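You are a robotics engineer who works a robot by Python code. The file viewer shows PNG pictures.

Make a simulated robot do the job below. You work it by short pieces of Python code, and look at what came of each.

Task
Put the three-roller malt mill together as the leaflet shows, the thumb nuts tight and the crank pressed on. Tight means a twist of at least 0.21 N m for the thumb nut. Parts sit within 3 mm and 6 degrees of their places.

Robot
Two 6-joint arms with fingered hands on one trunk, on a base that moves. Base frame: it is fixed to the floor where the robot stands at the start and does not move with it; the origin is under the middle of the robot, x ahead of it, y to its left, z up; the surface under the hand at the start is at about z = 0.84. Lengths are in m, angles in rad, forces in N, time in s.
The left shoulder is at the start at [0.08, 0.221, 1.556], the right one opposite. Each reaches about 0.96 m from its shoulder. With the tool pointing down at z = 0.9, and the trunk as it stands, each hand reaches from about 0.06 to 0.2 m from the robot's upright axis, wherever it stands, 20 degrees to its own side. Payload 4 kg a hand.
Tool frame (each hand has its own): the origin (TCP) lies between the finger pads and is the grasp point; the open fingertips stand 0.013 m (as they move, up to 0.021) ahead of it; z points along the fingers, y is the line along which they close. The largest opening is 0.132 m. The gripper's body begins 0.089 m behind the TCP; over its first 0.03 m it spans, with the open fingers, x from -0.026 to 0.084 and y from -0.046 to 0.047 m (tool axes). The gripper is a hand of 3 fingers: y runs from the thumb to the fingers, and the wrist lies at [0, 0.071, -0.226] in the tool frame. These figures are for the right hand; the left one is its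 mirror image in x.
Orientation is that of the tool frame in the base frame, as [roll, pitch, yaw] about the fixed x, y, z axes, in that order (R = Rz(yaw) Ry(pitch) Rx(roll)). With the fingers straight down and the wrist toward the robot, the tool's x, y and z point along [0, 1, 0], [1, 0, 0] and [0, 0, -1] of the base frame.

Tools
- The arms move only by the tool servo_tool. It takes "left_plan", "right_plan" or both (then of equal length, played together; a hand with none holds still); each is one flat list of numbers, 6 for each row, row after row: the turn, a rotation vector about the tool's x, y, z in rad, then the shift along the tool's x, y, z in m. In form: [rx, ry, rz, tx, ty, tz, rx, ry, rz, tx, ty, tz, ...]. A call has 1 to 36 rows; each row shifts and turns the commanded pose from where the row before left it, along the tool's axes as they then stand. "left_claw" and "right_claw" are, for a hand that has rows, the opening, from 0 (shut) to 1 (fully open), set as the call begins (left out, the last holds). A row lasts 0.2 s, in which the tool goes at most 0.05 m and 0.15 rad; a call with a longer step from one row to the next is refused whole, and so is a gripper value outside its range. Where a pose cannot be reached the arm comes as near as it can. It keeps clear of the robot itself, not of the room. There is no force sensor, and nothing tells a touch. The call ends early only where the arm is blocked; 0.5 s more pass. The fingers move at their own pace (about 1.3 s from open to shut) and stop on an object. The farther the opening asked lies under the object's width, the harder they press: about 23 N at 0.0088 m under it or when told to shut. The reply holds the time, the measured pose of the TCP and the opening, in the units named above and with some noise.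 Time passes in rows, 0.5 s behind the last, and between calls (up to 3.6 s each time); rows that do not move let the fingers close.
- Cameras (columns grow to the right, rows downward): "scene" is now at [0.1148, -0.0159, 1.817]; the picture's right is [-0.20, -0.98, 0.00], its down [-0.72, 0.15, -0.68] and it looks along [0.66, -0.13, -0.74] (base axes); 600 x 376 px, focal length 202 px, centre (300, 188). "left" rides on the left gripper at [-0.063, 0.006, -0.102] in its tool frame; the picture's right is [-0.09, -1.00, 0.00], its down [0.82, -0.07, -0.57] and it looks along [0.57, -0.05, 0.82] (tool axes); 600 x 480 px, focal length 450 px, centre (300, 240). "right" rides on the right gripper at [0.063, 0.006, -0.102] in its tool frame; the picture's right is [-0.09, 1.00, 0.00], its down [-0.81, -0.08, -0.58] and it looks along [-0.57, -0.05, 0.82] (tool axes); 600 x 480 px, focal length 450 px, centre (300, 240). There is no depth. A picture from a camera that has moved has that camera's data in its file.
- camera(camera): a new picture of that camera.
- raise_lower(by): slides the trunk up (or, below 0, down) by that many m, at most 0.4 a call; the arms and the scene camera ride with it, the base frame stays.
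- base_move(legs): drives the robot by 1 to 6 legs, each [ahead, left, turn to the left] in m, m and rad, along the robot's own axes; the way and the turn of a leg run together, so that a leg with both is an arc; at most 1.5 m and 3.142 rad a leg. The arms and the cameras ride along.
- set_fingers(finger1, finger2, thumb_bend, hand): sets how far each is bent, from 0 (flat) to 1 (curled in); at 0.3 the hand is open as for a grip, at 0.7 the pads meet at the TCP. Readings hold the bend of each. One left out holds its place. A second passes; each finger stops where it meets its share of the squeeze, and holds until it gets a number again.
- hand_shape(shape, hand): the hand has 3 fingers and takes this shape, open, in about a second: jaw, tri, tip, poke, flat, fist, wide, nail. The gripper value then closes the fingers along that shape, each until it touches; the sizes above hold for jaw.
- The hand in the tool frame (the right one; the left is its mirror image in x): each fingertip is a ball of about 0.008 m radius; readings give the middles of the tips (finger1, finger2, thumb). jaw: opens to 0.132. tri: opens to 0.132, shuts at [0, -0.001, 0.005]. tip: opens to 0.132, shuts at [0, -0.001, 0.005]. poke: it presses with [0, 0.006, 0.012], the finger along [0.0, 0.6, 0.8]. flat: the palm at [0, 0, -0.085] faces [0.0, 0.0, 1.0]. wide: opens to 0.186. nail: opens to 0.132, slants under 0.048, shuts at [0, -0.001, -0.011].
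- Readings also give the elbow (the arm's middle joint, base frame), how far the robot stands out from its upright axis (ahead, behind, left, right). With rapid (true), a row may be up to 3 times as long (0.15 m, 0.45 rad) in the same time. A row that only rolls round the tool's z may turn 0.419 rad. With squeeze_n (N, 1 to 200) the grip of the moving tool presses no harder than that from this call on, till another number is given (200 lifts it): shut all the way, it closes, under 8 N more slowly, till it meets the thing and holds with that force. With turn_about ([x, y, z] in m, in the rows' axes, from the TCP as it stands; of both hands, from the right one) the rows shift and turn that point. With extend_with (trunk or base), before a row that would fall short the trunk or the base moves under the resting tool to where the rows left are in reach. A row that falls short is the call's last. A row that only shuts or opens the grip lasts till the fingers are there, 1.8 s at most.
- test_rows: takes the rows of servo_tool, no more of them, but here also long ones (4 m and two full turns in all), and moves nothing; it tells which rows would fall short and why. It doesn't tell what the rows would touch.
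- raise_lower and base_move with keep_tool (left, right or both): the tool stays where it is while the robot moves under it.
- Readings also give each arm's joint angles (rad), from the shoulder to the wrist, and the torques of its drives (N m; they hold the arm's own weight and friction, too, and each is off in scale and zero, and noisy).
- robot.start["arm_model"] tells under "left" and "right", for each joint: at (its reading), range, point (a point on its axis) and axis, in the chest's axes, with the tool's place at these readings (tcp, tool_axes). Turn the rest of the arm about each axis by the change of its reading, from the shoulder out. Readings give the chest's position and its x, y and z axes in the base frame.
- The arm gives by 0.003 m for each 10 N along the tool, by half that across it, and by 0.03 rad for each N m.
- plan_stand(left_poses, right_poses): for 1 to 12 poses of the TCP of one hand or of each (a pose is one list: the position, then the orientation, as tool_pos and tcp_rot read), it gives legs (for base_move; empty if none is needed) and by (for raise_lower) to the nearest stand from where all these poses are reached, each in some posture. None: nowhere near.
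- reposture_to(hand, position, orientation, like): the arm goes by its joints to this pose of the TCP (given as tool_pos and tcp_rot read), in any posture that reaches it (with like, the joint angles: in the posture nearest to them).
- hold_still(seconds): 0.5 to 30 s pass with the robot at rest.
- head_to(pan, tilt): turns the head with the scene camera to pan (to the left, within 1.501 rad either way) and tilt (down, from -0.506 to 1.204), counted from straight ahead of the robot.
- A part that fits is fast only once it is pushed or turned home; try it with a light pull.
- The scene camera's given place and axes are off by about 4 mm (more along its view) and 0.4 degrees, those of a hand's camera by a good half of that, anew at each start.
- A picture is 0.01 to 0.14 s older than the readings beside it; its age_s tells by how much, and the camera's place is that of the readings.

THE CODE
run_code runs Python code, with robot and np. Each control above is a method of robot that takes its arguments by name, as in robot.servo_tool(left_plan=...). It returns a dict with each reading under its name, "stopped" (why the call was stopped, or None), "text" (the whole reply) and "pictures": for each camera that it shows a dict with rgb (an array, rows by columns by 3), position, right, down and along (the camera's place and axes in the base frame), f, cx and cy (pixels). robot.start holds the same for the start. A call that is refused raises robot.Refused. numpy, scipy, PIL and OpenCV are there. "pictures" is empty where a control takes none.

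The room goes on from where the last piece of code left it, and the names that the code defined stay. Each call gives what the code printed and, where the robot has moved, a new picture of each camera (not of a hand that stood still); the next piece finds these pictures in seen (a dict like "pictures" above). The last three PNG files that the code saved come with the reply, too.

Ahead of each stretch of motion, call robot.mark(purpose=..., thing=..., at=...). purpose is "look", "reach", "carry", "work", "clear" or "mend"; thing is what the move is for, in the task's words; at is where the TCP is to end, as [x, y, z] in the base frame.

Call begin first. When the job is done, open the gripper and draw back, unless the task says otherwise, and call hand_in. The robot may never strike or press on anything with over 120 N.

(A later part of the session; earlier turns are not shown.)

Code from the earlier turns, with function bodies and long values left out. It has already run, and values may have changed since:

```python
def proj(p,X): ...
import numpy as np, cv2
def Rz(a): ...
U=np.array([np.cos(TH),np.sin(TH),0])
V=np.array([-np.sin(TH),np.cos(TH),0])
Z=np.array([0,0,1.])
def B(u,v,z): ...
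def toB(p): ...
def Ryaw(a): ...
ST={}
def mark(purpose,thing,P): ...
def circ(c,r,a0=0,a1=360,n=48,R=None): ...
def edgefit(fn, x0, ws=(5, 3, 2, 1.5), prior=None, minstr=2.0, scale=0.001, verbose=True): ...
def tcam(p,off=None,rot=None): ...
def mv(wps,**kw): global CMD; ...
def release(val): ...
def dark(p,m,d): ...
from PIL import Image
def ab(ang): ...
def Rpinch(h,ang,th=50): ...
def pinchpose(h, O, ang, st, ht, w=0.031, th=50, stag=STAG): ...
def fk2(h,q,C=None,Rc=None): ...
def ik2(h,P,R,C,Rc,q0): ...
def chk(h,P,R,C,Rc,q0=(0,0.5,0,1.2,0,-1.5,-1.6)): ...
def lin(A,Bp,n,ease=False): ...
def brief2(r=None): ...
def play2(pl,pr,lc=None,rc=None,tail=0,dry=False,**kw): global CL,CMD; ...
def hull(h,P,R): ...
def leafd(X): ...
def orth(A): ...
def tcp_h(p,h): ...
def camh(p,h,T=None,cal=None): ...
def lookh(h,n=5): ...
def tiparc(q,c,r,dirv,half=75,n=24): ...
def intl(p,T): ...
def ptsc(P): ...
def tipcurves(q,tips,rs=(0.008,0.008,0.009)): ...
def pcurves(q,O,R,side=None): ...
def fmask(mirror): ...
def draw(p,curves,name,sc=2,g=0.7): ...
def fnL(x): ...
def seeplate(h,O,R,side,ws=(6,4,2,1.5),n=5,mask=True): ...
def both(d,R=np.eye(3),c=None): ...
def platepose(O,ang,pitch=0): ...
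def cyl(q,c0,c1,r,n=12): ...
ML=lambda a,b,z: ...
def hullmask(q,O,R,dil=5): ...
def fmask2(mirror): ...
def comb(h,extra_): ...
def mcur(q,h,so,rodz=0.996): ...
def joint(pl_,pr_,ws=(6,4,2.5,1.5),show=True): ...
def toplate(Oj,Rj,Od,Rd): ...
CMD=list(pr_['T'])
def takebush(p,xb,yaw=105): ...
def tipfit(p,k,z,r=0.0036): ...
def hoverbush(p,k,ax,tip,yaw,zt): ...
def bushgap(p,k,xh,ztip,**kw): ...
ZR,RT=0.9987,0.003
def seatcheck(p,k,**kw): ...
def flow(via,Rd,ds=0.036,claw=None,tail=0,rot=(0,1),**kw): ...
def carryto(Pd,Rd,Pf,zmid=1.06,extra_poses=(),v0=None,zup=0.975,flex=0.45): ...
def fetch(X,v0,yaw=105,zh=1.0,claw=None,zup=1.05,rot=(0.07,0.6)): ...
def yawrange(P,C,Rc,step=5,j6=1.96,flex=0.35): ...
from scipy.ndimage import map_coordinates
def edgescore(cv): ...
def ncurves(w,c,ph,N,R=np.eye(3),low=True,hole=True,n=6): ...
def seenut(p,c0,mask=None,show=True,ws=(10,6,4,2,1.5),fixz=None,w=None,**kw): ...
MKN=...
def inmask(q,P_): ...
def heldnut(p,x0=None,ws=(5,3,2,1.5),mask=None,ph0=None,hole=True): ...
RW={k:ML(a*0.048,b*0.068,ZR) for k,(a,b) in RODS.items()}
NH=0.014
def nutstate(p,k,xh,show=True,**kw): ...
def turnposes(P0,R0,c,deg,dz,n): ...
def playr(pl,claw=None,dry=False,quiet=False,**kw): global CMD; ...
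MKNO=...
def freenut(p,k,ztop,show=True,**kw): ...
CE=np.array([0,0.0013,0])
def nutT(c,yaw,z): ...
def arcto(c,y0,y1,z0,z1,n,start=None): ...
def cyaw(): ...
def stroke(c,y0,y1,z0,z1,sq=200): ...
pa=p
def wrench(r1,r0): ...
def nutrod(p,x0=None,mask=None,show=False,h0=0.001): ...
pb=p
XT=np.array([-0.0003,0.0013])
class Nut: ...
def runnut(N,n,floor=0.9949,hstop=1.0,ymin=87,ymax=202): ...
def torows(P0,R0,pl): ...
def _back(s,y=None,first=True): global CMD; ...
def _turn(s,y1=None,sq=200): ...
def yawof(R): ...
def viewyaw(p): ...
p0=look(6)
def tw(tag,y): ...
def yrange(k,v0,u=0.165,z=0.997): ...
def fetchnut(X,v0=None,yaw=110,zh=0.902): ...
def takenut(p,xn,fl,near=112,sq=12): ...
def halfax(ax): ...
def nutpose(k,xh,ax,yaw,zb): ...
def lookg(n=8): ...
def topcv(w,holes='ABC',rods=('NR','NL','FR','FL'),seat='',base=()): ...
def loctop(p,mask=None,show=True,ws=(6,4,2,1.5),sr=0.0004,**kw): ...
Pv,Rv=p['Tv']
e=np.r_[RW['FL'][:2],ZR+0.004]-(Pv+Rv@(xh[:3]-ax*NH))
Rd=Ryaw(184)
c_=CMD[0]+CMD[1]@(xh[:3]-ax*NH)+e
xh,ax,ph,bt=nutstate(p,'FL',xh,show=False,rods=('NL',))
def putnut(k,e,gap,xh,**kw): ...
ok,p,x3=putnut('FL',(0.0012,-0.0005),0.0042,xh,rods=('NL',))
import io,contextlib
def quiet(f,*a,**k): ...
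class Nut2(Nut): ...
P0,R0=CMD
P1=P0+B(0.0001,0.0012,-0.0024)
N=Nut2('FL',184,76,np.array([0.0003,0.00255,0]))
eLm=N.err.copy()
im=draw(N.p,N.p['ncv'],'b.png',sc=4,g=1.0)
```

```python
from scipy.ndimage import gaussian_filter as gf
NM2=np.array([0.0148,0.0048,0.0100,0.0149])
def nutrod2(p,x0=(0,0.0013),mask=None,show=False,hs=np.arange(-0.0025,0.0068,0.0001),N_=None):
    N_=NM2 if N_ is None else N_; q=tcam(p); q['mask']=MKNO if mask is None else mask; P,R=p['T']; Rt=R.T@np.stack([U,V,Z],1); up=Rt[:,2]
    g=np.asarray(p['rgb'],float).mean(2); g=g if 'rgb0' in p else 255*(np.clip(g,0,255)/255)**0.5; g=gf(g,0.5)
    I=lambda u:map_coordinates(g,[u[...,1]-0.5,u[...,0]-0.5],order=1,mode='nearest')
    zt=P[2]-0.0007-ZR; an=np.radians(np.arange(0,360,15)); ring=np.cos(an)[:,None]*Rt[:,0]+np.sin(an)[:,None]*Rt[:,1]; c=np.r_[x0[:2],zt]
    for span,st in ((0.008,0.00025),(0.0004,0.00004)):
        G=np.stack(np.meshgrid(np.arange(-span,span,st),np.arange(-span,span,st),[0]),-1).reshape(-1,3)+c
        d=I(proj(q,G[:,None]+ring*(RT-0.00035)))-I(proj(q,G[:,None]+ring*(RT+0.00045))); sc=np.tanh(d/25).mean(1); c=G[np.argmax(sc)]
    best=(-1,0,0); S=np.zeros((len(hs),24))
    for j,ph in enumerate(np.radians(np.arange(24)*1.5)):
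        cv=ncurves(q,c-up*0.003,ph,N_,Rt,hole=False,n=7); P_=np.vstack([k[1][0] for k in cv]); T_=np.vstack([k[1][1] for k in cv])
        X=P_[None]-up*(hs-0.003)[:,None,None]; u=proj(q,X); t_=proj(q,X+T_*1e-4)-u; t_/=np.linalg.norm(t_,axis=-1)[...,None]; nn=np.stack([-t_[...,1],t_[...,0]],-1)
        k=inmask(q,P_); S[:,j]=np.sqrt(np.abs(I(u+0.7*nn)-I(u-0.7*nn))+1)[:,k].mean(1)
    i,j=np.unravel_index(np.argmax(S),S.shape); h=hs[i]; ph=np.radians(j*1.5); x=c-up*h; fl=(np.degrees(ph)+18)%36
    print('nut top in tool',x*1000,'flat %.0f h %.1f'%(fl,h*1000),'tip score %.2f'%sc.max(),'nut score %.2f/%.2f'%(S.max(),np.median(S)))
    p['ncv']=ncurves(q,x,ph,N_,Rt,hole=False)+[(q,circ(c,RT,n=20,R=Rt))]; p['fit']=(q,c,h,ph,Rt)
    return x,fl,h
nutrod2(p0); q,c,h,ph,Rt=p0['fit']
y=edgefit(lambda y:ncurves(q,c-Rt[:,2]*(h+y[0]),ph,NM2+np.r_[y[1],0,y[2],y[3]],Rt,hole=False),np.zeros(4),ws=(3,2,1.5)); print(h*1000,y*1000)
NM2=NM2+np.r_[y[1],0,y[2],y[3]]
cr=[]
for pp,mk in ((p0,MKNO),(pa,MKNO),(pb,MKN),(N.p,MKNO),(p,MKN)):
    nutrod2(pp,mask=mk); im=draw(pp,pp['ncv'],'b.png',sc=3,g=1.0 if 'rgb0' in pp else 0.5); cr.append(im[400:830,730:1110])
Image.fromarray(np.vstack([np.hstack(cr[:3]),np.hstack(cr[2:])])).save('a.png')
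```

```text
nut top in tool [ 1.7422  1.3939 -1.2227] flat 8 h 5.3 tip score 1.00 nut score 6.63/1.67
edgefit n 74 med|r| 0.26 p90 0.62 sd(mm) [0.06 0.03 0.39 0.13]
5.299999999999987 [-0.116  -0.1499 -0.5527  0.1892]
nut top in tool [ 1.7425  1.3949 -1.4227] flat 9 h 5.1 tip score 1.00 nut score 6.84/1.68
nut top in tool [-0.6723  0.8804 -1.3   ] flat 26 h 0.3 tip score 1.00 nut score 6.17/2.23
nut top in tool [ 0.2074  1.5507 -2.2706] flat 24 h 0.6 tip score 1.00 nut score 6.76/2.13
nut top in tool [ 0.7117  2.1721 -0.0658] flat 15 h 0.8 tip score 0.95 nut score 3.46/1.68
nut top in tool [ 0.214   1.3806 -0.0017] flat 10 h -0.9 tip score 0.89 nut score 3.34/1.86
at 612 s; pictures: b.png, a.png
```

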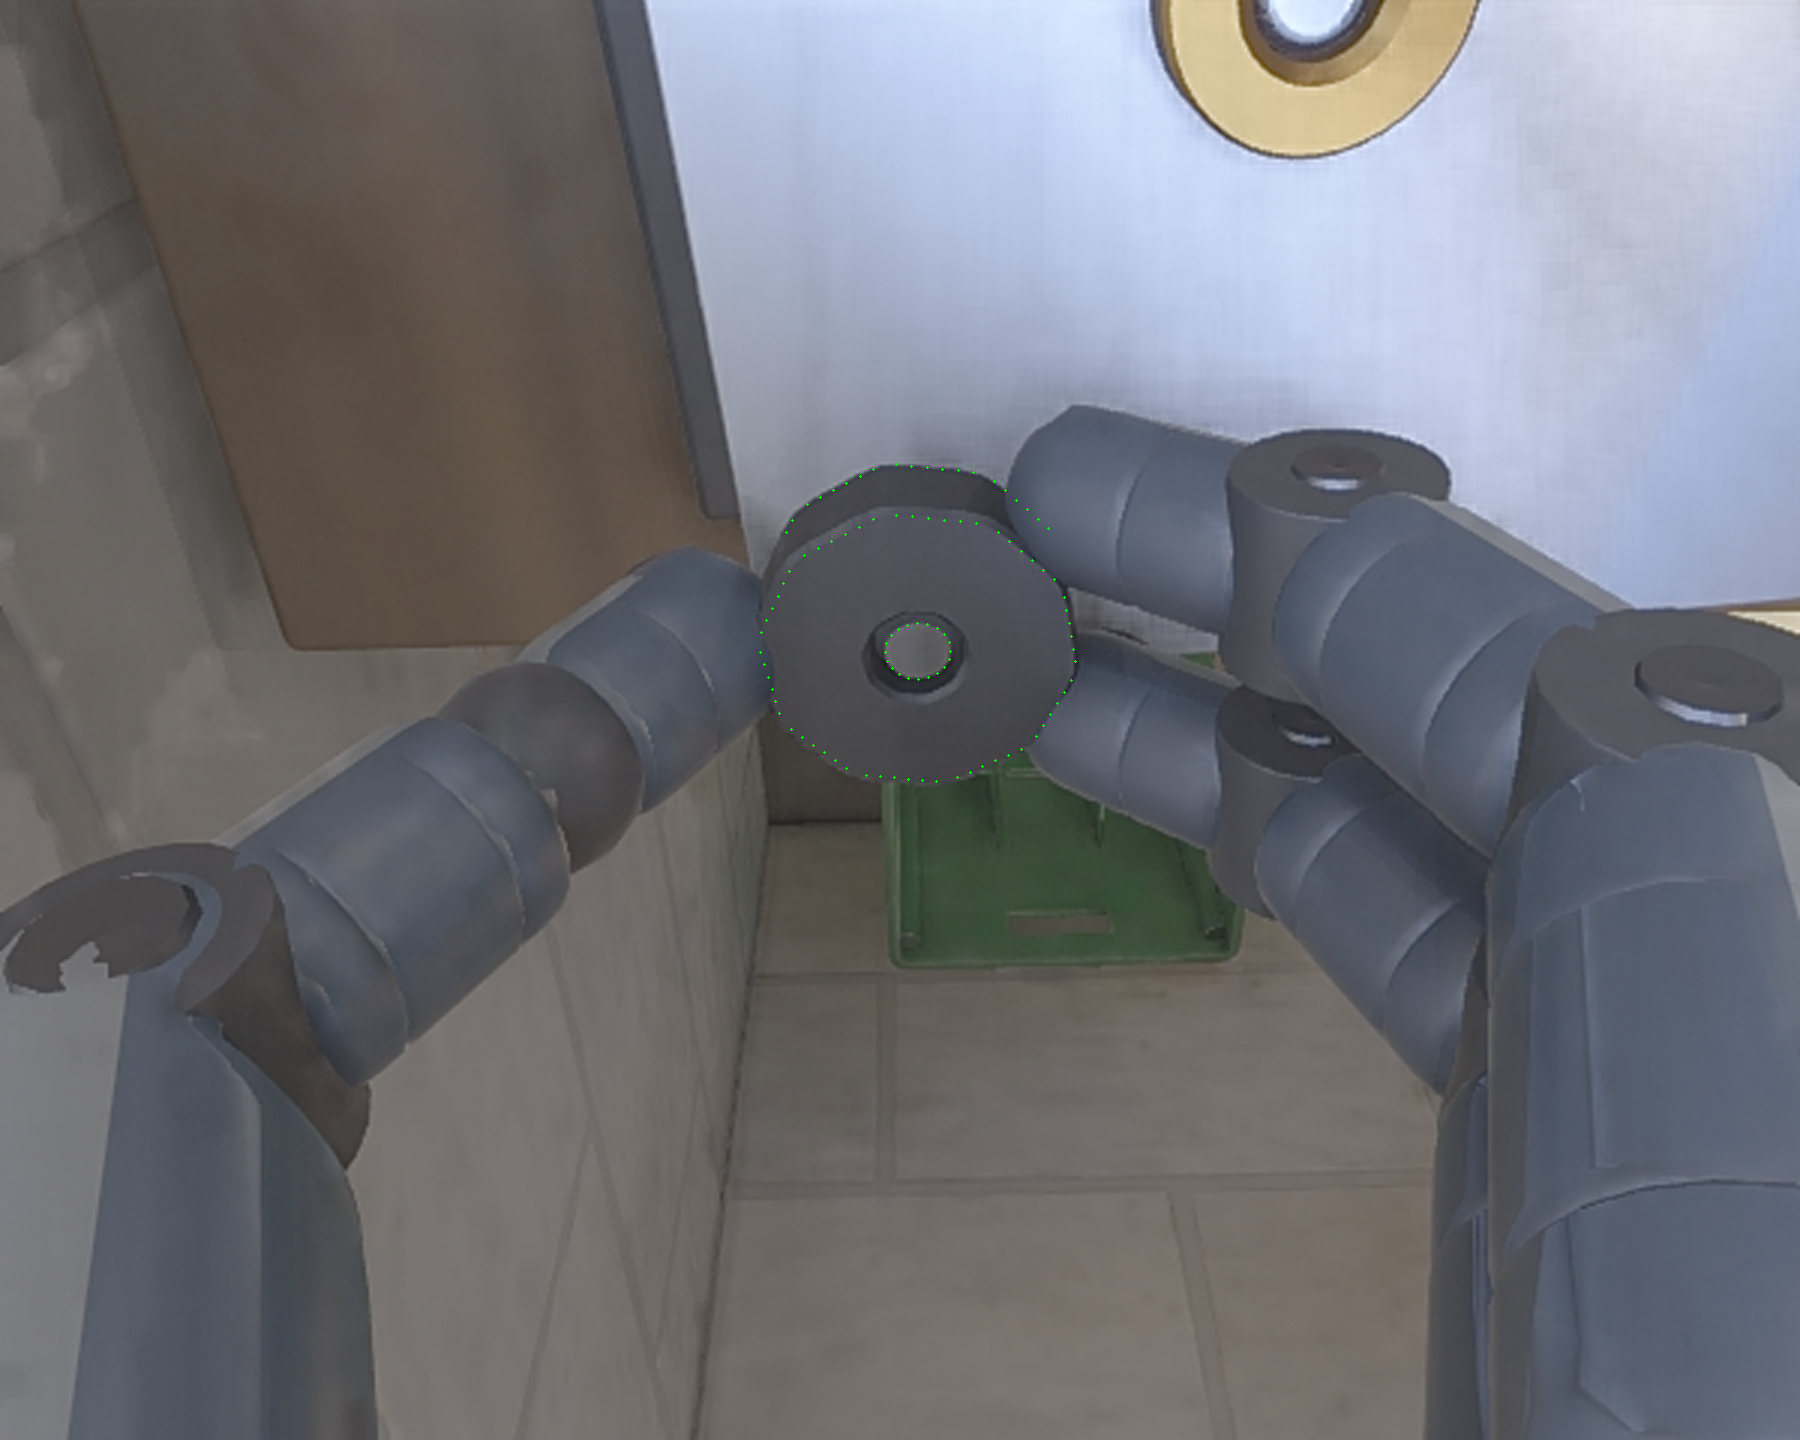

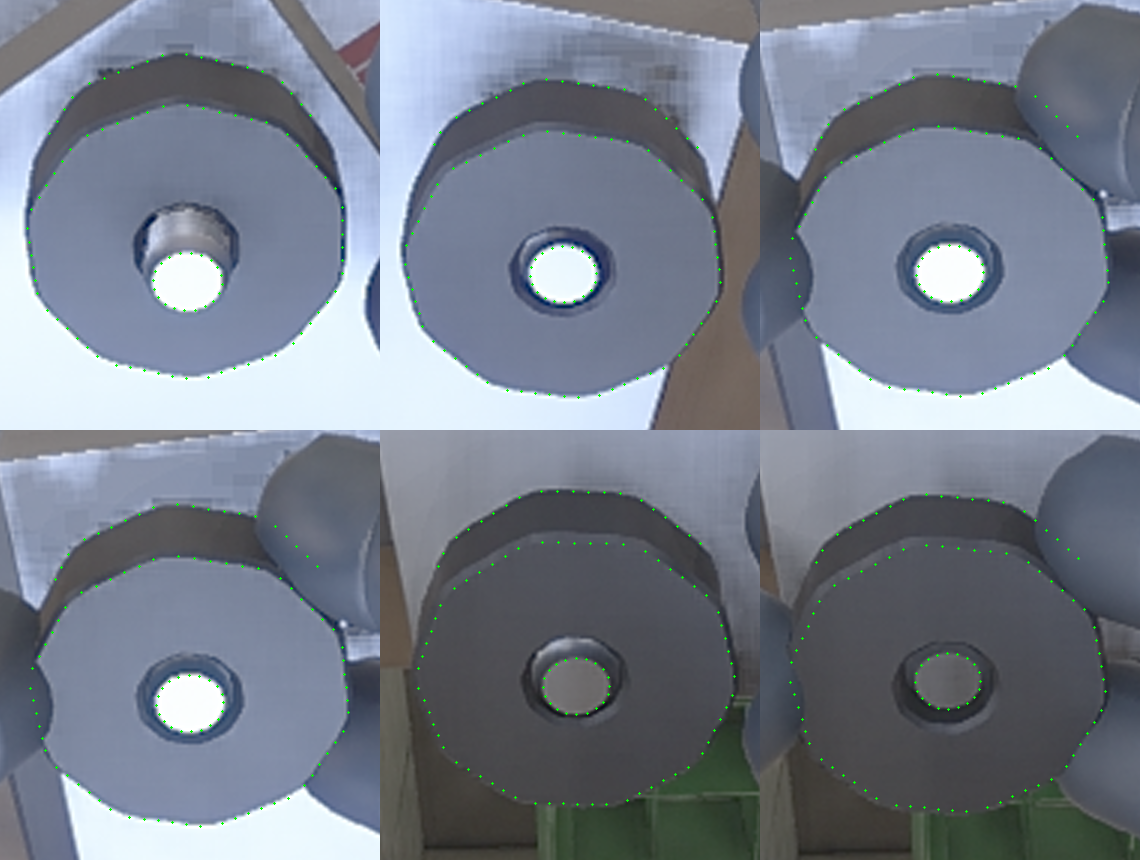

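```python
XT=np.array([0.0007,0.0013])
def _see(s,tag):
    r=ST['r']; p=lookg(6); op=r['right_grip_width']>0.03; y=cyaw(); lag=(yawof(p['T'][1])-y+180)%360-180; d=CMD[0]-p['T'][0]
    s.dz=0.75*getattr(s,'dz',0.0)+0.25*d[2]; pz=dict(p); pz['T']=(np.r_[p['T'][0][:2],CMD[0][2]-s.dz],p['T'][1])
    x,fl,h=quiet(nutrod2,pz,s.x,mask=MKNO if op else MKN); p['ncv']=pz['ncv']; ty=[t_[1] for t_ in r['right_fingertips']]
    print('%-5s tot %4d yaw %3.0f lag %5.2f nut'%(tag,s.tot,y,lag),np.round(x*1000,1),'flat %3.0f h %.1f'%((fl-y+18)%36-18,h*1000),'d',np.round(toB(d)*1000,1),'tau',r['right_joint torques'][4:],'f1-f2 %.1f'%((ty[0]-ty[1])*1000))
    s.p,s.xm,s.fl,s.h,s.lag,s.asym=p,x,fl,h,lag,ty[0]-ty[1]; s.err=p['T'][1]@np.r_[x[:2]-XT,0]*[1,1,0]; s.log.append((tag,s.tot,y,lag,x,fl,h)); return p
Nut2.see=_see
def run2(N,ymax,ymin,hstop=0.0044,n=13,opened=True):
    for i in range(n):
        if not opened:
            N.z=max(N.zmin+N.dz,CMD[0][2]+np.clip(-0.0008-N.xm[2],-0.001,0.0005)*0.5)
            yh=N.fl+36*np.floor((ymax+12-N.fl)/36); N.back(min(yh,ymax))
        opened=False; yh=cyaw(); h0=N.h; e=np.clip(N.err,-0.002,0.002)*0.6; N.eH+=e; N.eL+=e
        tgt=(N.fl-(ymax-2))%36; turn=tgt+36*np.floor((yh-ymin-tgt)/36)
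        if turn<96: turn=yh-ymin
        turn=min(turn,max(36,(hstop+0.0004-h0)/0.00125*360))
        N.turn(yh-turn)
        if N.lag>0.35 or abs(N.asym)>0.004 or N.h-h0<0.00005 : print('CHECK'); return False
        if N.h>=hstop: return True
N.eL+=eLm; N.see('open'); N.zmin=0.9942
run2(N,185,68,n=6)
```

```text
open  tot  108 yaw 184 lag -0.12 nut [ 1.1  2.2 -1. ] flat   8 h 0.5 d [-1.2 -1.  -0.9] tau [0.0, 0.38, 0.12] f1-f2 1.1
turn  tot  223 yaw  68 lag  0.07 nut [ 0.4  1.4 -1.1] flat   7 h 1.1 d [ 0.1 -0.8  0.9] tau [0.1, -0.29, 0.27] f1-f2 -0.9
open  tot  223 yaw 183 lag  0.05 nut [ 0.   1.3 -1.1] flat   3 h 1.0 d [-0.9 -0.4  0.1] tau [0.01, 0.23, 0.16] f1-f2 -0.1
turn  tot  335 yaw  72 lag -0.03 nut [-0.9  2.2 -1. ] flat   8 h 1.5 d [ 1.1 -0.7  0.3] tau [-0.59, -0.05, 0.54] f1-f2 -3.0
open  tot  335 yaw 185 lag  0.00 nut [ 0.5  1.6 -0.9] flat   1 h 1.5 d [-1.  -0.   0.1] tau [0.08, 0.46, 0.15] f1-f2 -0.2
turn  tot  446 yaw  74 lag  0.00 nut [-0.1  1.2 -1.2] flat   3 h 1.8 d [-0.5 -0.9  1. ] tau [-0.08, -0.36, 0.3] f1-f2 0.1
open  tot  446 yaw 184 lag -0.04 nut [ 0.6  0.8 -0.9] flat   3 h 1.9 d [-0.8 -0.6  0.2] tau [0.03, 0.3, 0.19] f1-f2 0.1
turn  tot  558 yaw  72 lag -0.02 nut [ 0.4  1.7 -1. ] flat   2 h 2.1 d [-0.4 -1.7 -0.1] tau [-0.01, -0.34, 0.25] f1-f2 -1.6
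open  tot  558 yaw 182 lag -0.20 nut [ 0.8  2.4 -0.6] flat   2 h 2.1 d [-0.9 -0.4 -0.9] tau [0.01, 0.4, 0.17] f1-f2 -0.4
turn  tot  666 yaw  74 lag -0.13 nut [-0.1  1.7 -0.8] flat   3 h 2.5 d [-0.2 -0.3  0.8] tau [-0.5, 0.03, 0.49] f1-f2 -0.7
open  tot  666 yaw 184 lag  0.01 nut [ 0.5  1.  -0.5] flat   0 h 2.8 d [-0.3 -0.4  0.1] tau [-0.03, 0.38, 0.17] f1-f2 0.4
turn  tot  776 yaw  75 lag -0.04 nut [ 0.3  1.1 -0.6] flat   3 h 3.1 d [-1.3 -0.7  0.5] tau [-0.47, -1.62, 0.0] f1-f2 -0.9
at 656 s; pictures: scene, right
```

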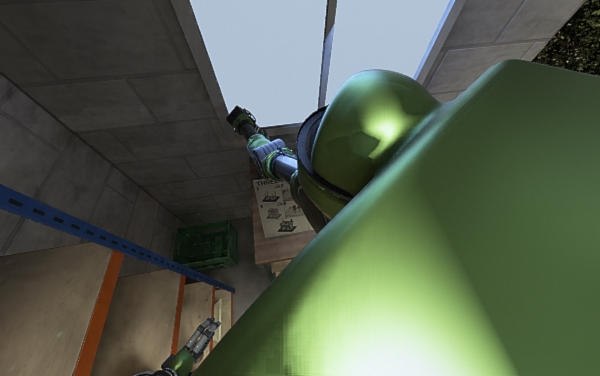

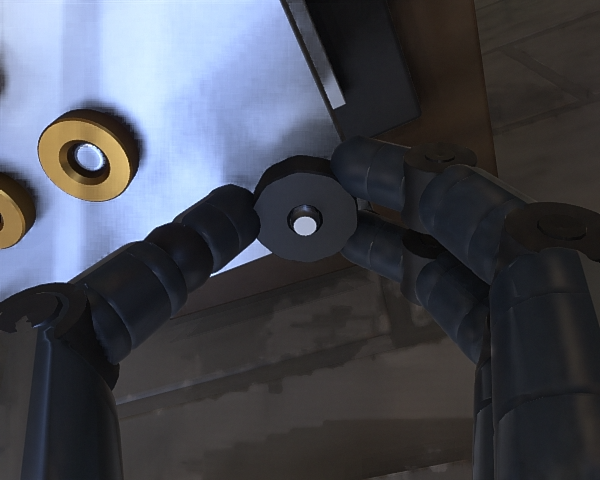

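```python
run2(N,185,68,hstop=0.0047,n=5,opened=False)
```

```text
open  tot  776 yaw 185 lag -0.09 nut [ 0.7  1.1 -0.7] flat   1 h 3.1 d [-0.9 -0.2  0.3] tau [0.05, 0.38, 0.25] f1-f2 -0.6
turn  tot  887 yaw  74 lag -0.10 nut [ 0.1  1.2 -1. ] flat  -0 h 3.3 d [-0.9 -0.5  0.6] tau [0.03, -1.33, -0.01] f1-f2 -2.9
open  tot  887 yaw 182 lag -0.15 nut [ 0.9  0.4 -0.9] flat   0 h 3.3 d [ 0.5 -0.6  0.5] tau [-0.03, 0.39, 0.25] f1-f2 1.0
turn  tot  993 yaw  75 lag -0.14 nut [ 0.4  1.4 -1.2] flat   0 h 3.7 d [-0.4 -0.7  1.3] tau [-0.17, -0.63, 0.12] f1-f2 0.3
open  tot  993 yaw 183 lag -0.08 nut [6.5 1.5 1.1] flat   3 h 5.5 d [-0.6 -3.  -0.6] tau [-0.14, 0.39, 0.16] f1-f2 0.8
turn  tot 1029 yaw 147 lag -0.09 nut [ 2.   1.3 -0.6] flat   3 h 4.1 d [-0.3 -1.5  0.9] tau [-0.7, -0.41, 0.08] f1-f2 -0.2
CHECK
at 678 s; pictures: scene, right
```

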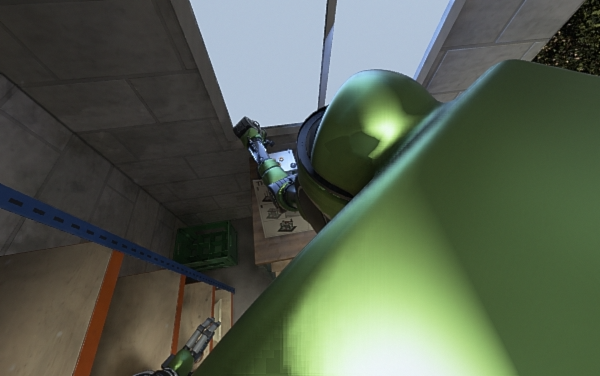

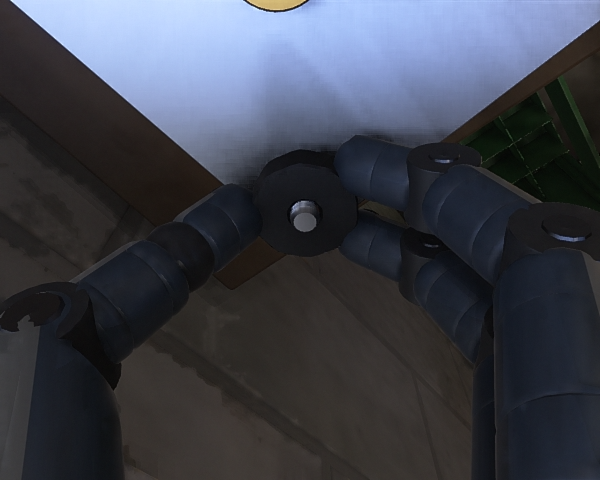

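```python
import inspect
N.eH+=np.array([0.00076,0.0012,0]); N.eL+=np.array([0.00076,0.0012,0])
print(N.T(147,CMD[0][2])[0]-CMD[0])
draw(N.p,N.p['ncv'],'a.png')
```

```text
[-0.  0.  0.]
at 678 s; pictures: a.png
```

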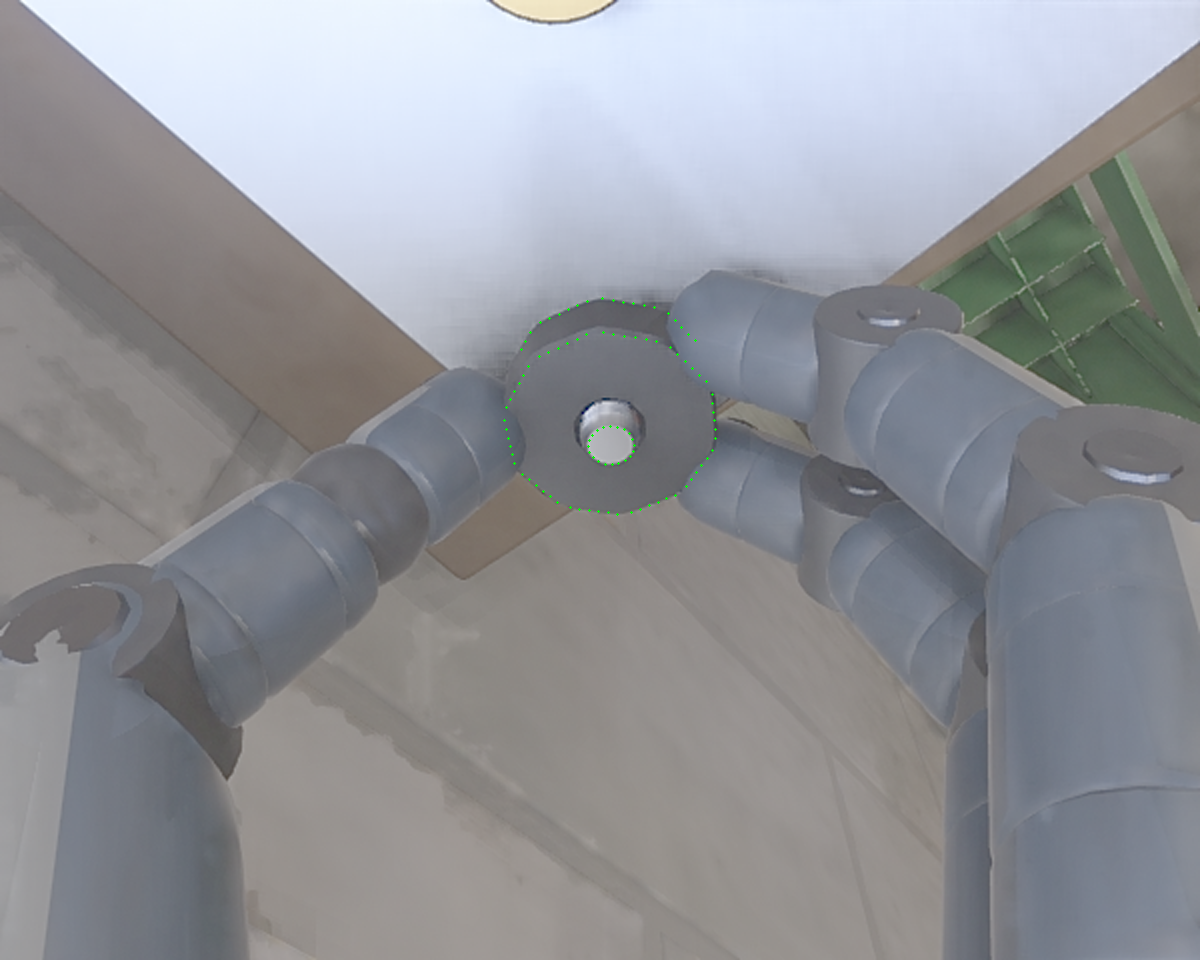

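```python
src=inspect.getsource(nutrod2).replace('def nutrod2(p,x0=(0,0.0013),','def nutrod3(p,x0=(0,0.0013),sp=0.003,').replace('((0.008,0.00025)','((sp,0.00025)')
exec(src)
def _see2(s,tag):
    r=ST['r']; p=lookg(6); op=r['right_grip_width']>0.03; y=cyaw(); lag=(yawof(p['T'][1])-y+180)%360-180; d=CMD[0]-p['T'][0]
    s.dz=0.75*getattr(s,'dz',0.0)+0.25*d[2]; pz=dict(p); pz['T']=(np.r_[p['T'][0][:2],CMD[0][2]-s.dz],p['T'][1])
    he=min(0.0003+s.tot/360*0.00125,0.0053); hs=np.arange(he-(0.0028 if s.tot<150 else 0.0015),he+0.0012,0.0001)
    x,fl,h=quiet(nutrod3,pz,np.r_[0.0005,0.0013],sp=0.0035,mask=MKNO if op else MKN,hs=hs); p['ncv']=pz['ncv']; ty=[t_[1] for t_ in r['right_fingertips']]
    print('%-5s tot %4d yaw %3.0f lag %5.2f nut'%(tag,s.tot,y,lag),np.round(x*1000,1),'flat %3.0f h %.1f'%((fl-y+18)%36-18,h*1000),'d',np.round(toB(d)*1000,1),'tau',r['right_joint torques'][4:],'f1-f2 %.1f'%((ty[0]-ty[1])*1000))
    s.p,s.xm,s.fl,s.h,s.lag,s.asym=p,x,fl,h,lag,ty[0]-ty[1]; s.err=p['T'][1]@np.r_[x[:2]-XT,0]*[1,1,0]; s.log.append((tag,s.tot,y,lag,x,fl,h)); return p
Nut2.see=_see2
def run3(N,ymax,ymin,stop=1330,n=13,opened=True):
    for i in range(n):
        if not opened:
            N.z=max(N.zmin+N.dz,CMD[0][2]+np.clip(-0.0008-N.xm[2],-0.001,0.0005)*0.5)
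            yh=N.fl+36*np.floor((ymax+12-N.fl)/36); N.back(min(yh,ymax))
        opened=False; yh=cyaw(); h0=N.h; e=np.clip(N.err,-0.0015,0.0015)*0.5; N.eH+=e; N.eL+=e
        tgt=(N.fl-(ymax-2))%36; turn=tgt+36*np.floor((yh-ymin-tgt)/36)
        if turn<96: turn=yh-ymin
        N.turn(yh-turn)
        if N.lag>0.3 or abs(N.asym)>0.004 or N.h-h0<-0.00015: print('CHECK'); return False
        if N.tot+110>stop: return True
N.turn(75,grip=False)
ok=run3(N,185,68,stop=1340,n=3,opened=False); print(ok)
draw(N.p,N.p['ncv'],'a.png')
```

```text
turn  tot 1101 yaw  75 lag -0.18 nut [ 1.7  1.2 -0.8] flat   2 h 3.9 d [-0.1 -1.2 -0.3] tau [0.36, -1.34, -0.09] f1-f2 -0.2
open  tot 1101 yaw 184 lag -0.16 nut [ 2.1  1.2 -0.7] flat  -3 h 4.0 d [-0.6 -1.1  0.1] tau [0.06, 0.37, 0.15] f1-f2 -0.7
turn  tot 1208 yaw  78 lag  0.02 nut [ 0.3  0.9 -0.8] flat   3 h 4.3 d [-0.1 -1.1  0.3] tau [-0.71, -0.94, 0.24] f1-f2 -1.3
open  tot 1208 yaw 185 lag -0.01 nut [ 0.   0.7 -0.4] flat   4 h 4.5 d [ 0.4  0.1 -0.4] tau [0.05, 0.36, 0.19] f1-f2 -1.3
turn  tot 1322 yaw  71 lag  0.02 nut [ 0.   1.2 -0.8] flat   6 h 4.7 d [-0.  -2.4  0.6] tau [-0.69, -0.78, 0.32] f1-f2 -1.2
True
at 696 s; pictures: scene, right, a.png
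```

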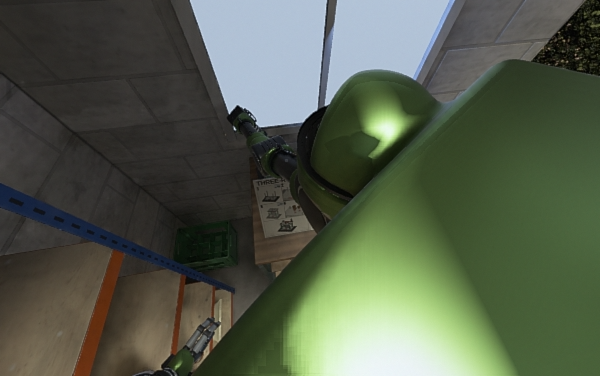

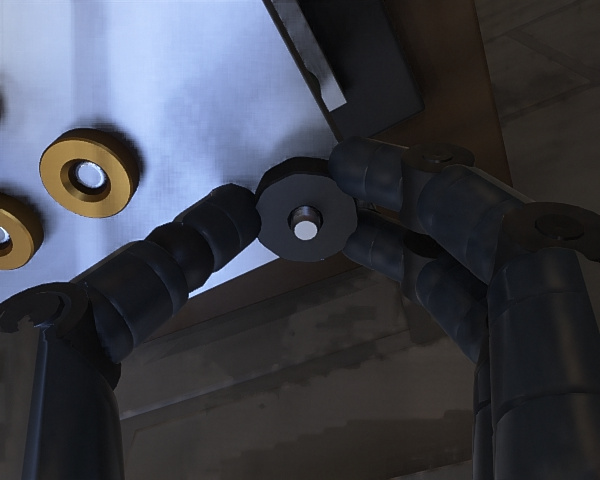

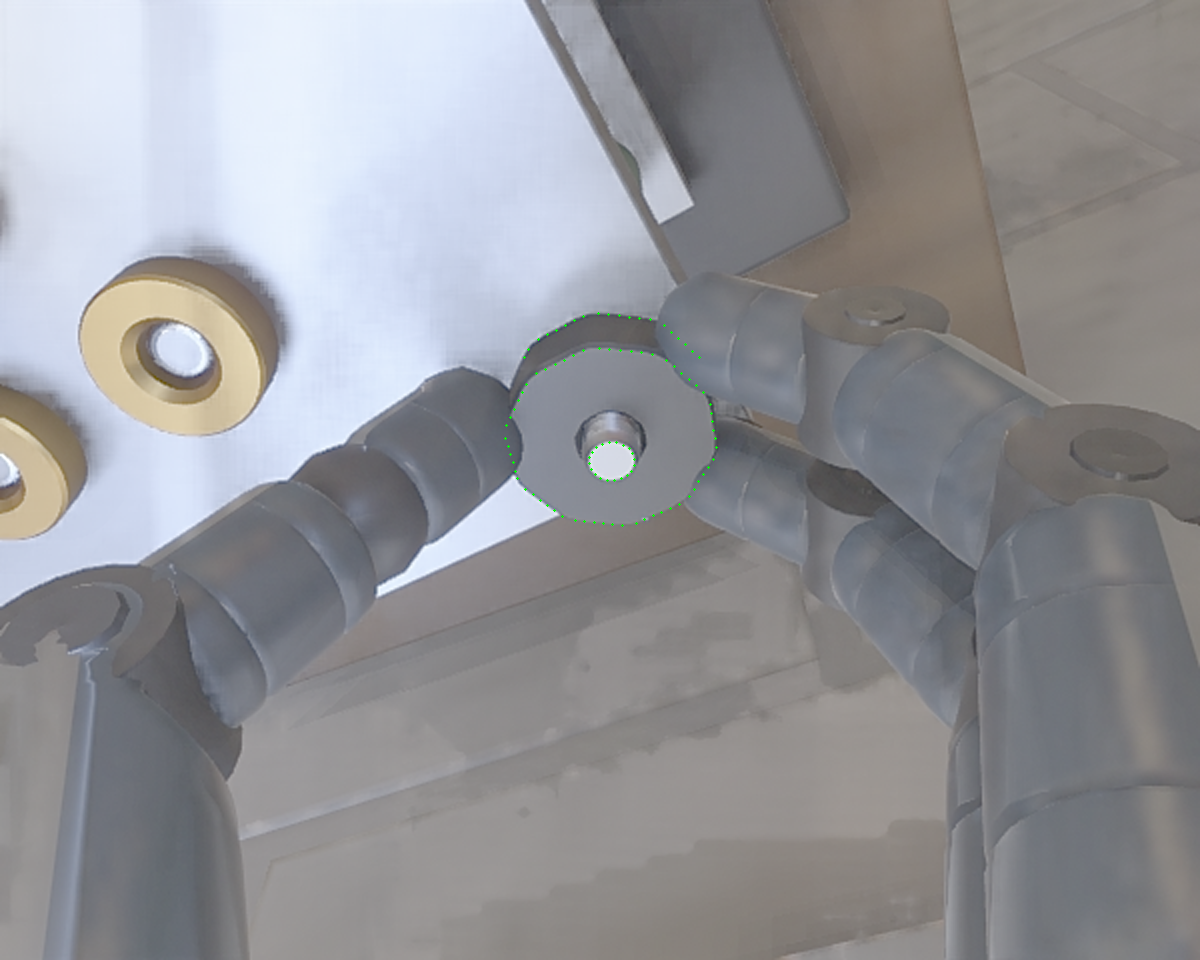

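```python
def regrip(N,ymax):
    N.z=max(N.zmin+N.dz,CMD[0][2]+np.clip(-0.0008-N.xm[2],-0.001,0.0005)*0.5)
    yh=N.fl+36*np.floor((ymax+12-N.fl)/36); N.back(min(yh,ymax)); e=np.clip(N.err,-0.0015,0.0015)*0.5; N.eH+=e; N.eL+=e
regrip(N,185)
N.turn(cyaw()-70)
while N.lag<0.25 and cyaw()>90 and abs(N.asym)<0.004:
    N.turn(cyaw()-22,grip=False)
draw(N.p,N.p['ncv'],'a.png')
```

```text
open  tot 1322 yaw 184 lag  0.13 nut [ 1.   1.5 -0.4] flat   0 h 4.7 d [ 0.7 -1.8 -0.3] tau [0.08, 0.3, 0.18] f1-f2 -0.5
turn  tot 1392 yaw 114 lag  0.23 nut [ 0.8  1.3 -0.4] flat   1 h 5.1 d [ 0.5 -1.4  1. ] tau [-0.81, -0.42, 0.19] f1-f2 -1.7
turn  tot 1414 yaw  92 lag  0.11 nut [ 0.8  1.4 -0.4] flat  -2 h 5.0 d [-0.2 -1.9  0. ] tau [-0.93, -0.46, 0.29] f1-f2 -2.0
turn  tot 1436 yaw  70 lag  0.07 nut [ 0.8  1.2 -0.4] flat  -3 h 5.1 d [-0.2 -1.8  0.5] tau [-0.44, -0.63, 0.35] f1-f2 -0.3
at 705 s; pictures: scene, a.png
```

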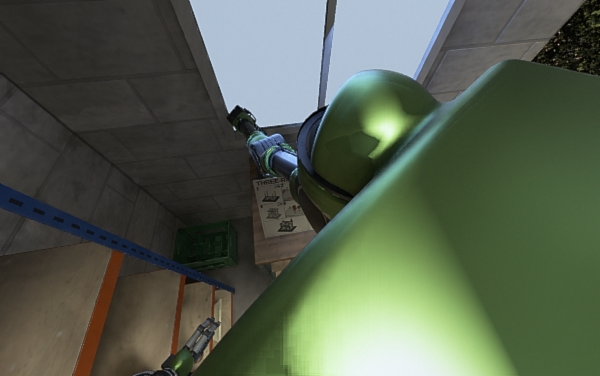

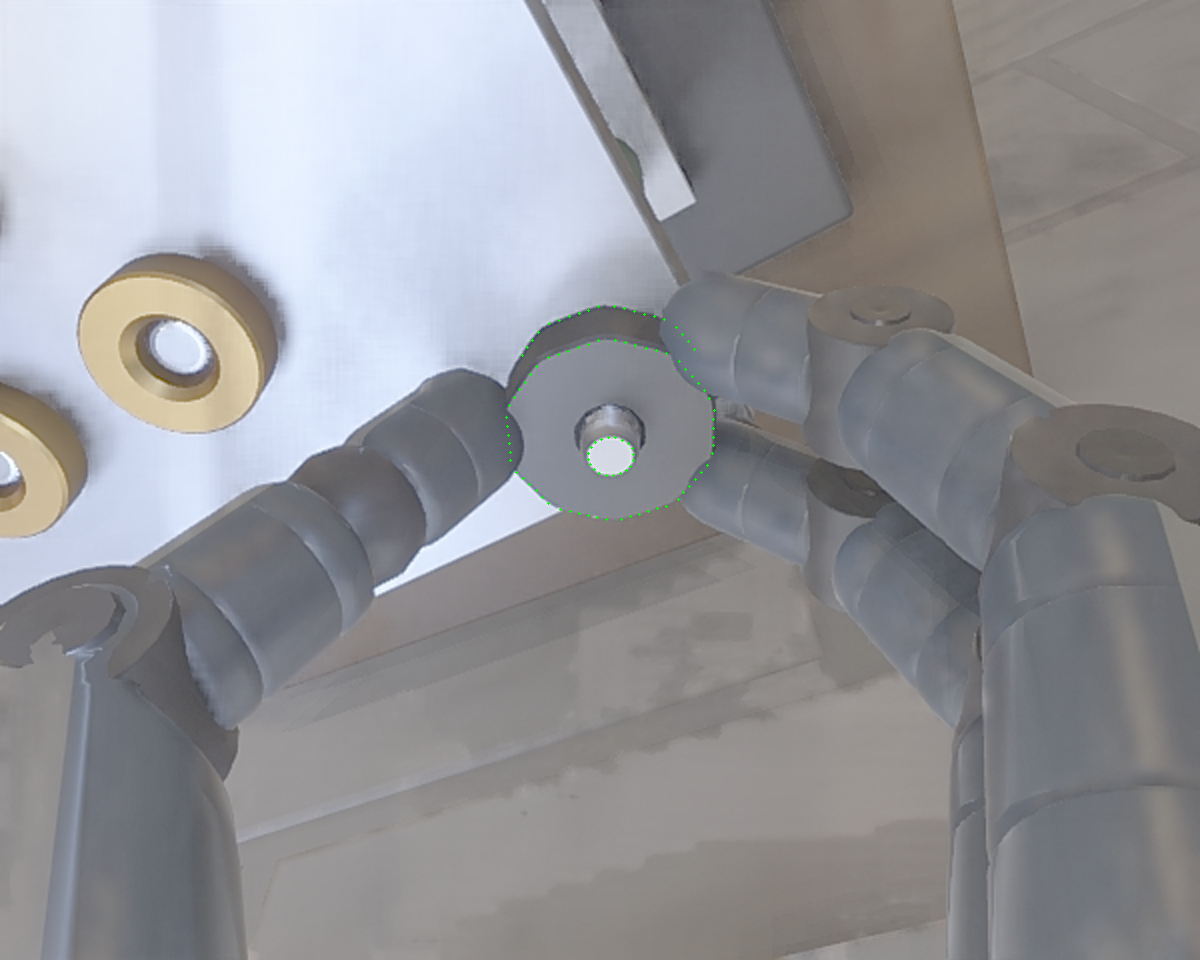

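```python
regrip(N,185)
N.turn(cyaw()-24)
while N.lag<0.4 and cyaw()>92 and abs(N.asym)<0.004 and abs((N.fl-cyaw()+18)%36-18)<9:
    N.turn(cyaw()-20,grip=False)
draw(N.p,N.p['ncv'],'a.png')
```

```text
open  tot 1436 yaw 176 lag  0.09 nut [1.  0.9 0.3] flat  -2 h 5.2 d [ 0.4 -1.4 -0.9] tau [-0.02, 0.34, 0.19] f1-f2 1.2
turn  tot 1460 yaw 152 lag  0.24 nut [0.4 1.2 0.4] flat   8 h 5.5 d [ 0.9 -1.3  0.5] tau [-0.54, 0.11, 0.24] f1-f2 0.0
turn  tot 1480 yaw 132 lag  0.11 nut [0.4 1.2 0.2] flat   5 h 5.5 d [ 0.5 -0.7  0.4] tau [-0.34, -0.41, 0.27] f1-f2 0.0
turn  tot 1500 yaw 112 lag  0.17 nut [0.2 1.3 0.2] flat   6 h 5.4 d [ 0.  -1.2 -0.4] tau [-0.7, -0.79, 0.18] f1-f2 0.0
turn  tot 1520 yaw  92 lag  0.35 nut [-0.1  1.4  0.3] flat  10 h 5.5 d [ 0.3 -1.  -0. ] tau [-0.59, -0.92, 0.34] f1-f2 -2.3
at 714 s; pictures: scene, right, a.png
```

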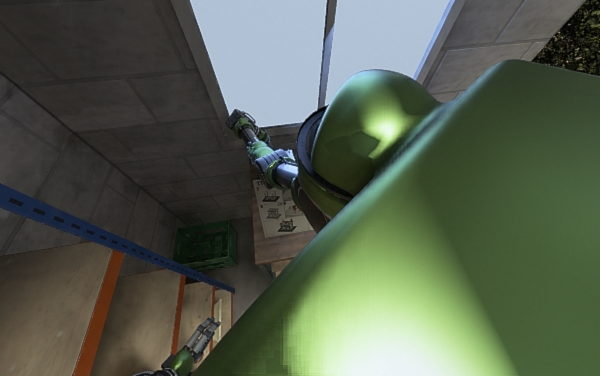

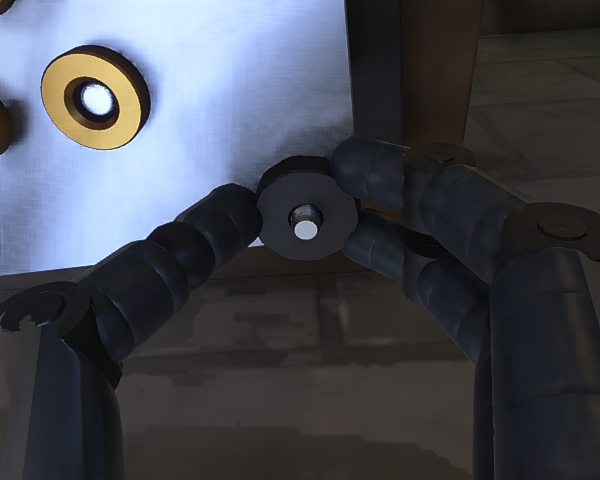

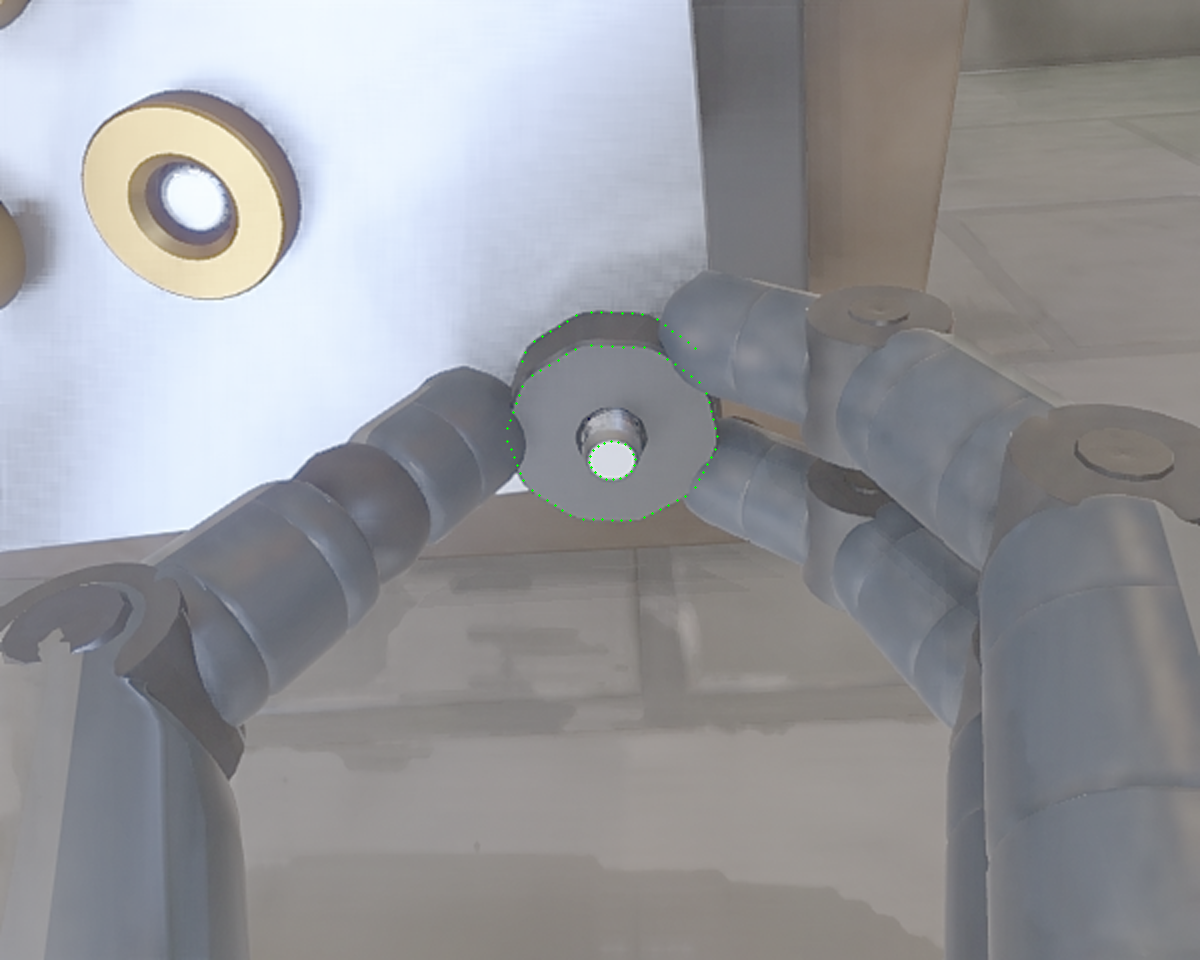

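```python
N.turn(cyaw()-15,grip=False)
print(ST['r']['right_fingertips'])
draw(N.p,N.p['ncv'],'a.png')
```

```text
turn  tot 1535 yaw  76 lag  0.46 nut [-0.   1.5  0.1] flat  12 h 5.5 d [ 0.5 -1.3  0.6] tau [-0.79, -0.44, 0.6] f1-f2 -2.3
[[0.0122, 0.0163, 0.0047], [-0.0112, 0.0186, 0.0048], [0.0011, -0.0178, 0.0033]]
at 715 s; pictures: scene, right, a.png
```

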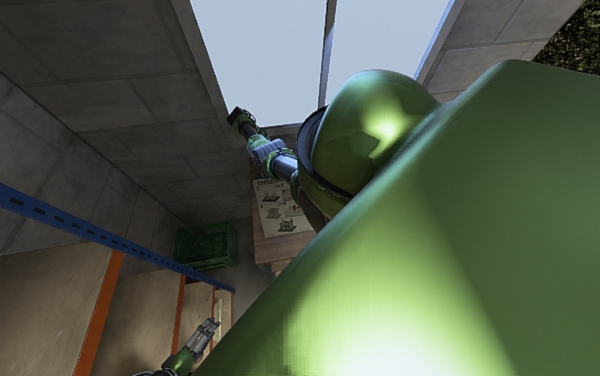

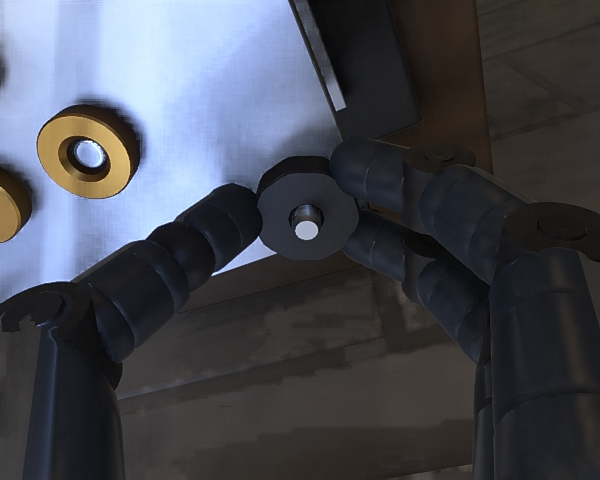

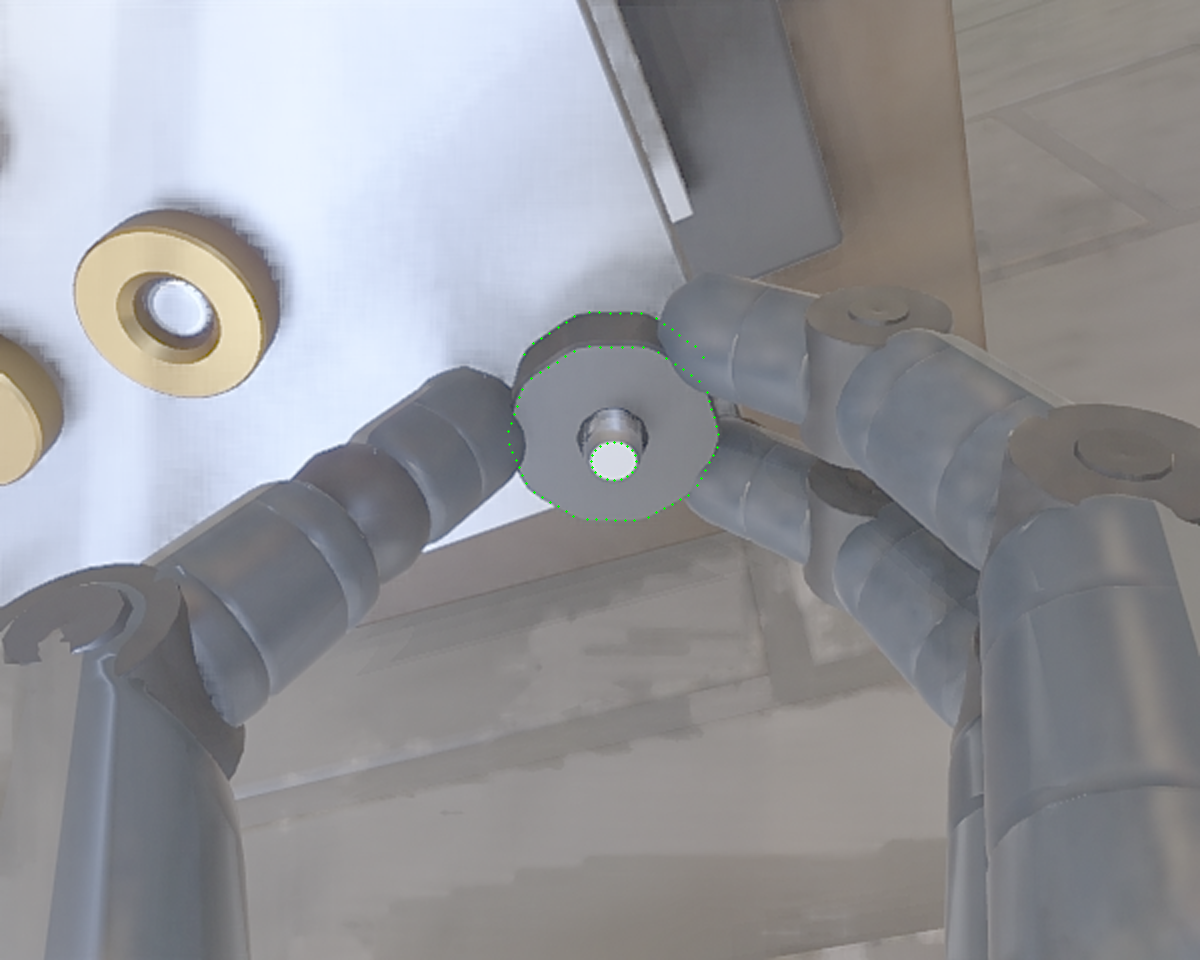

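```python
print(ST['r']['right_joint angles'], [ (j['range']) for j in robot.start['arm_model']['right']['joints']] if 'joints' in robot.start['arm_model']['right'] else '')
N.turn(cyaw()-11,grip=False)
print(ST['r']['right_fingertips'],ST['r']['right_joint angles'])
draw(N.p,N.p['ncv'],'a.png')
```

```text
[0.506, 0.826, 0.0, 0.634, -0.585, -1.845, -1.023] 
turn  tot 1546 yaw  66 lag  0.55 nut [-0.   1.4  0.1] flat  16 h 5.5 d [ 0.7 -0.9  0.2] tau [-0.6, -0.28, 0.75] f1-f2 -2.3
[[0.0122, 0.0163, 0.0047], [-0.0112, 0.0186, 0.0048], [0.0011, -0.0178, 0.0033]] [0.52, 0.906, 0.0, 0.48, -0.501, -1.874, -0.827]
at 716 s; pictures: scene, right, a.png
```

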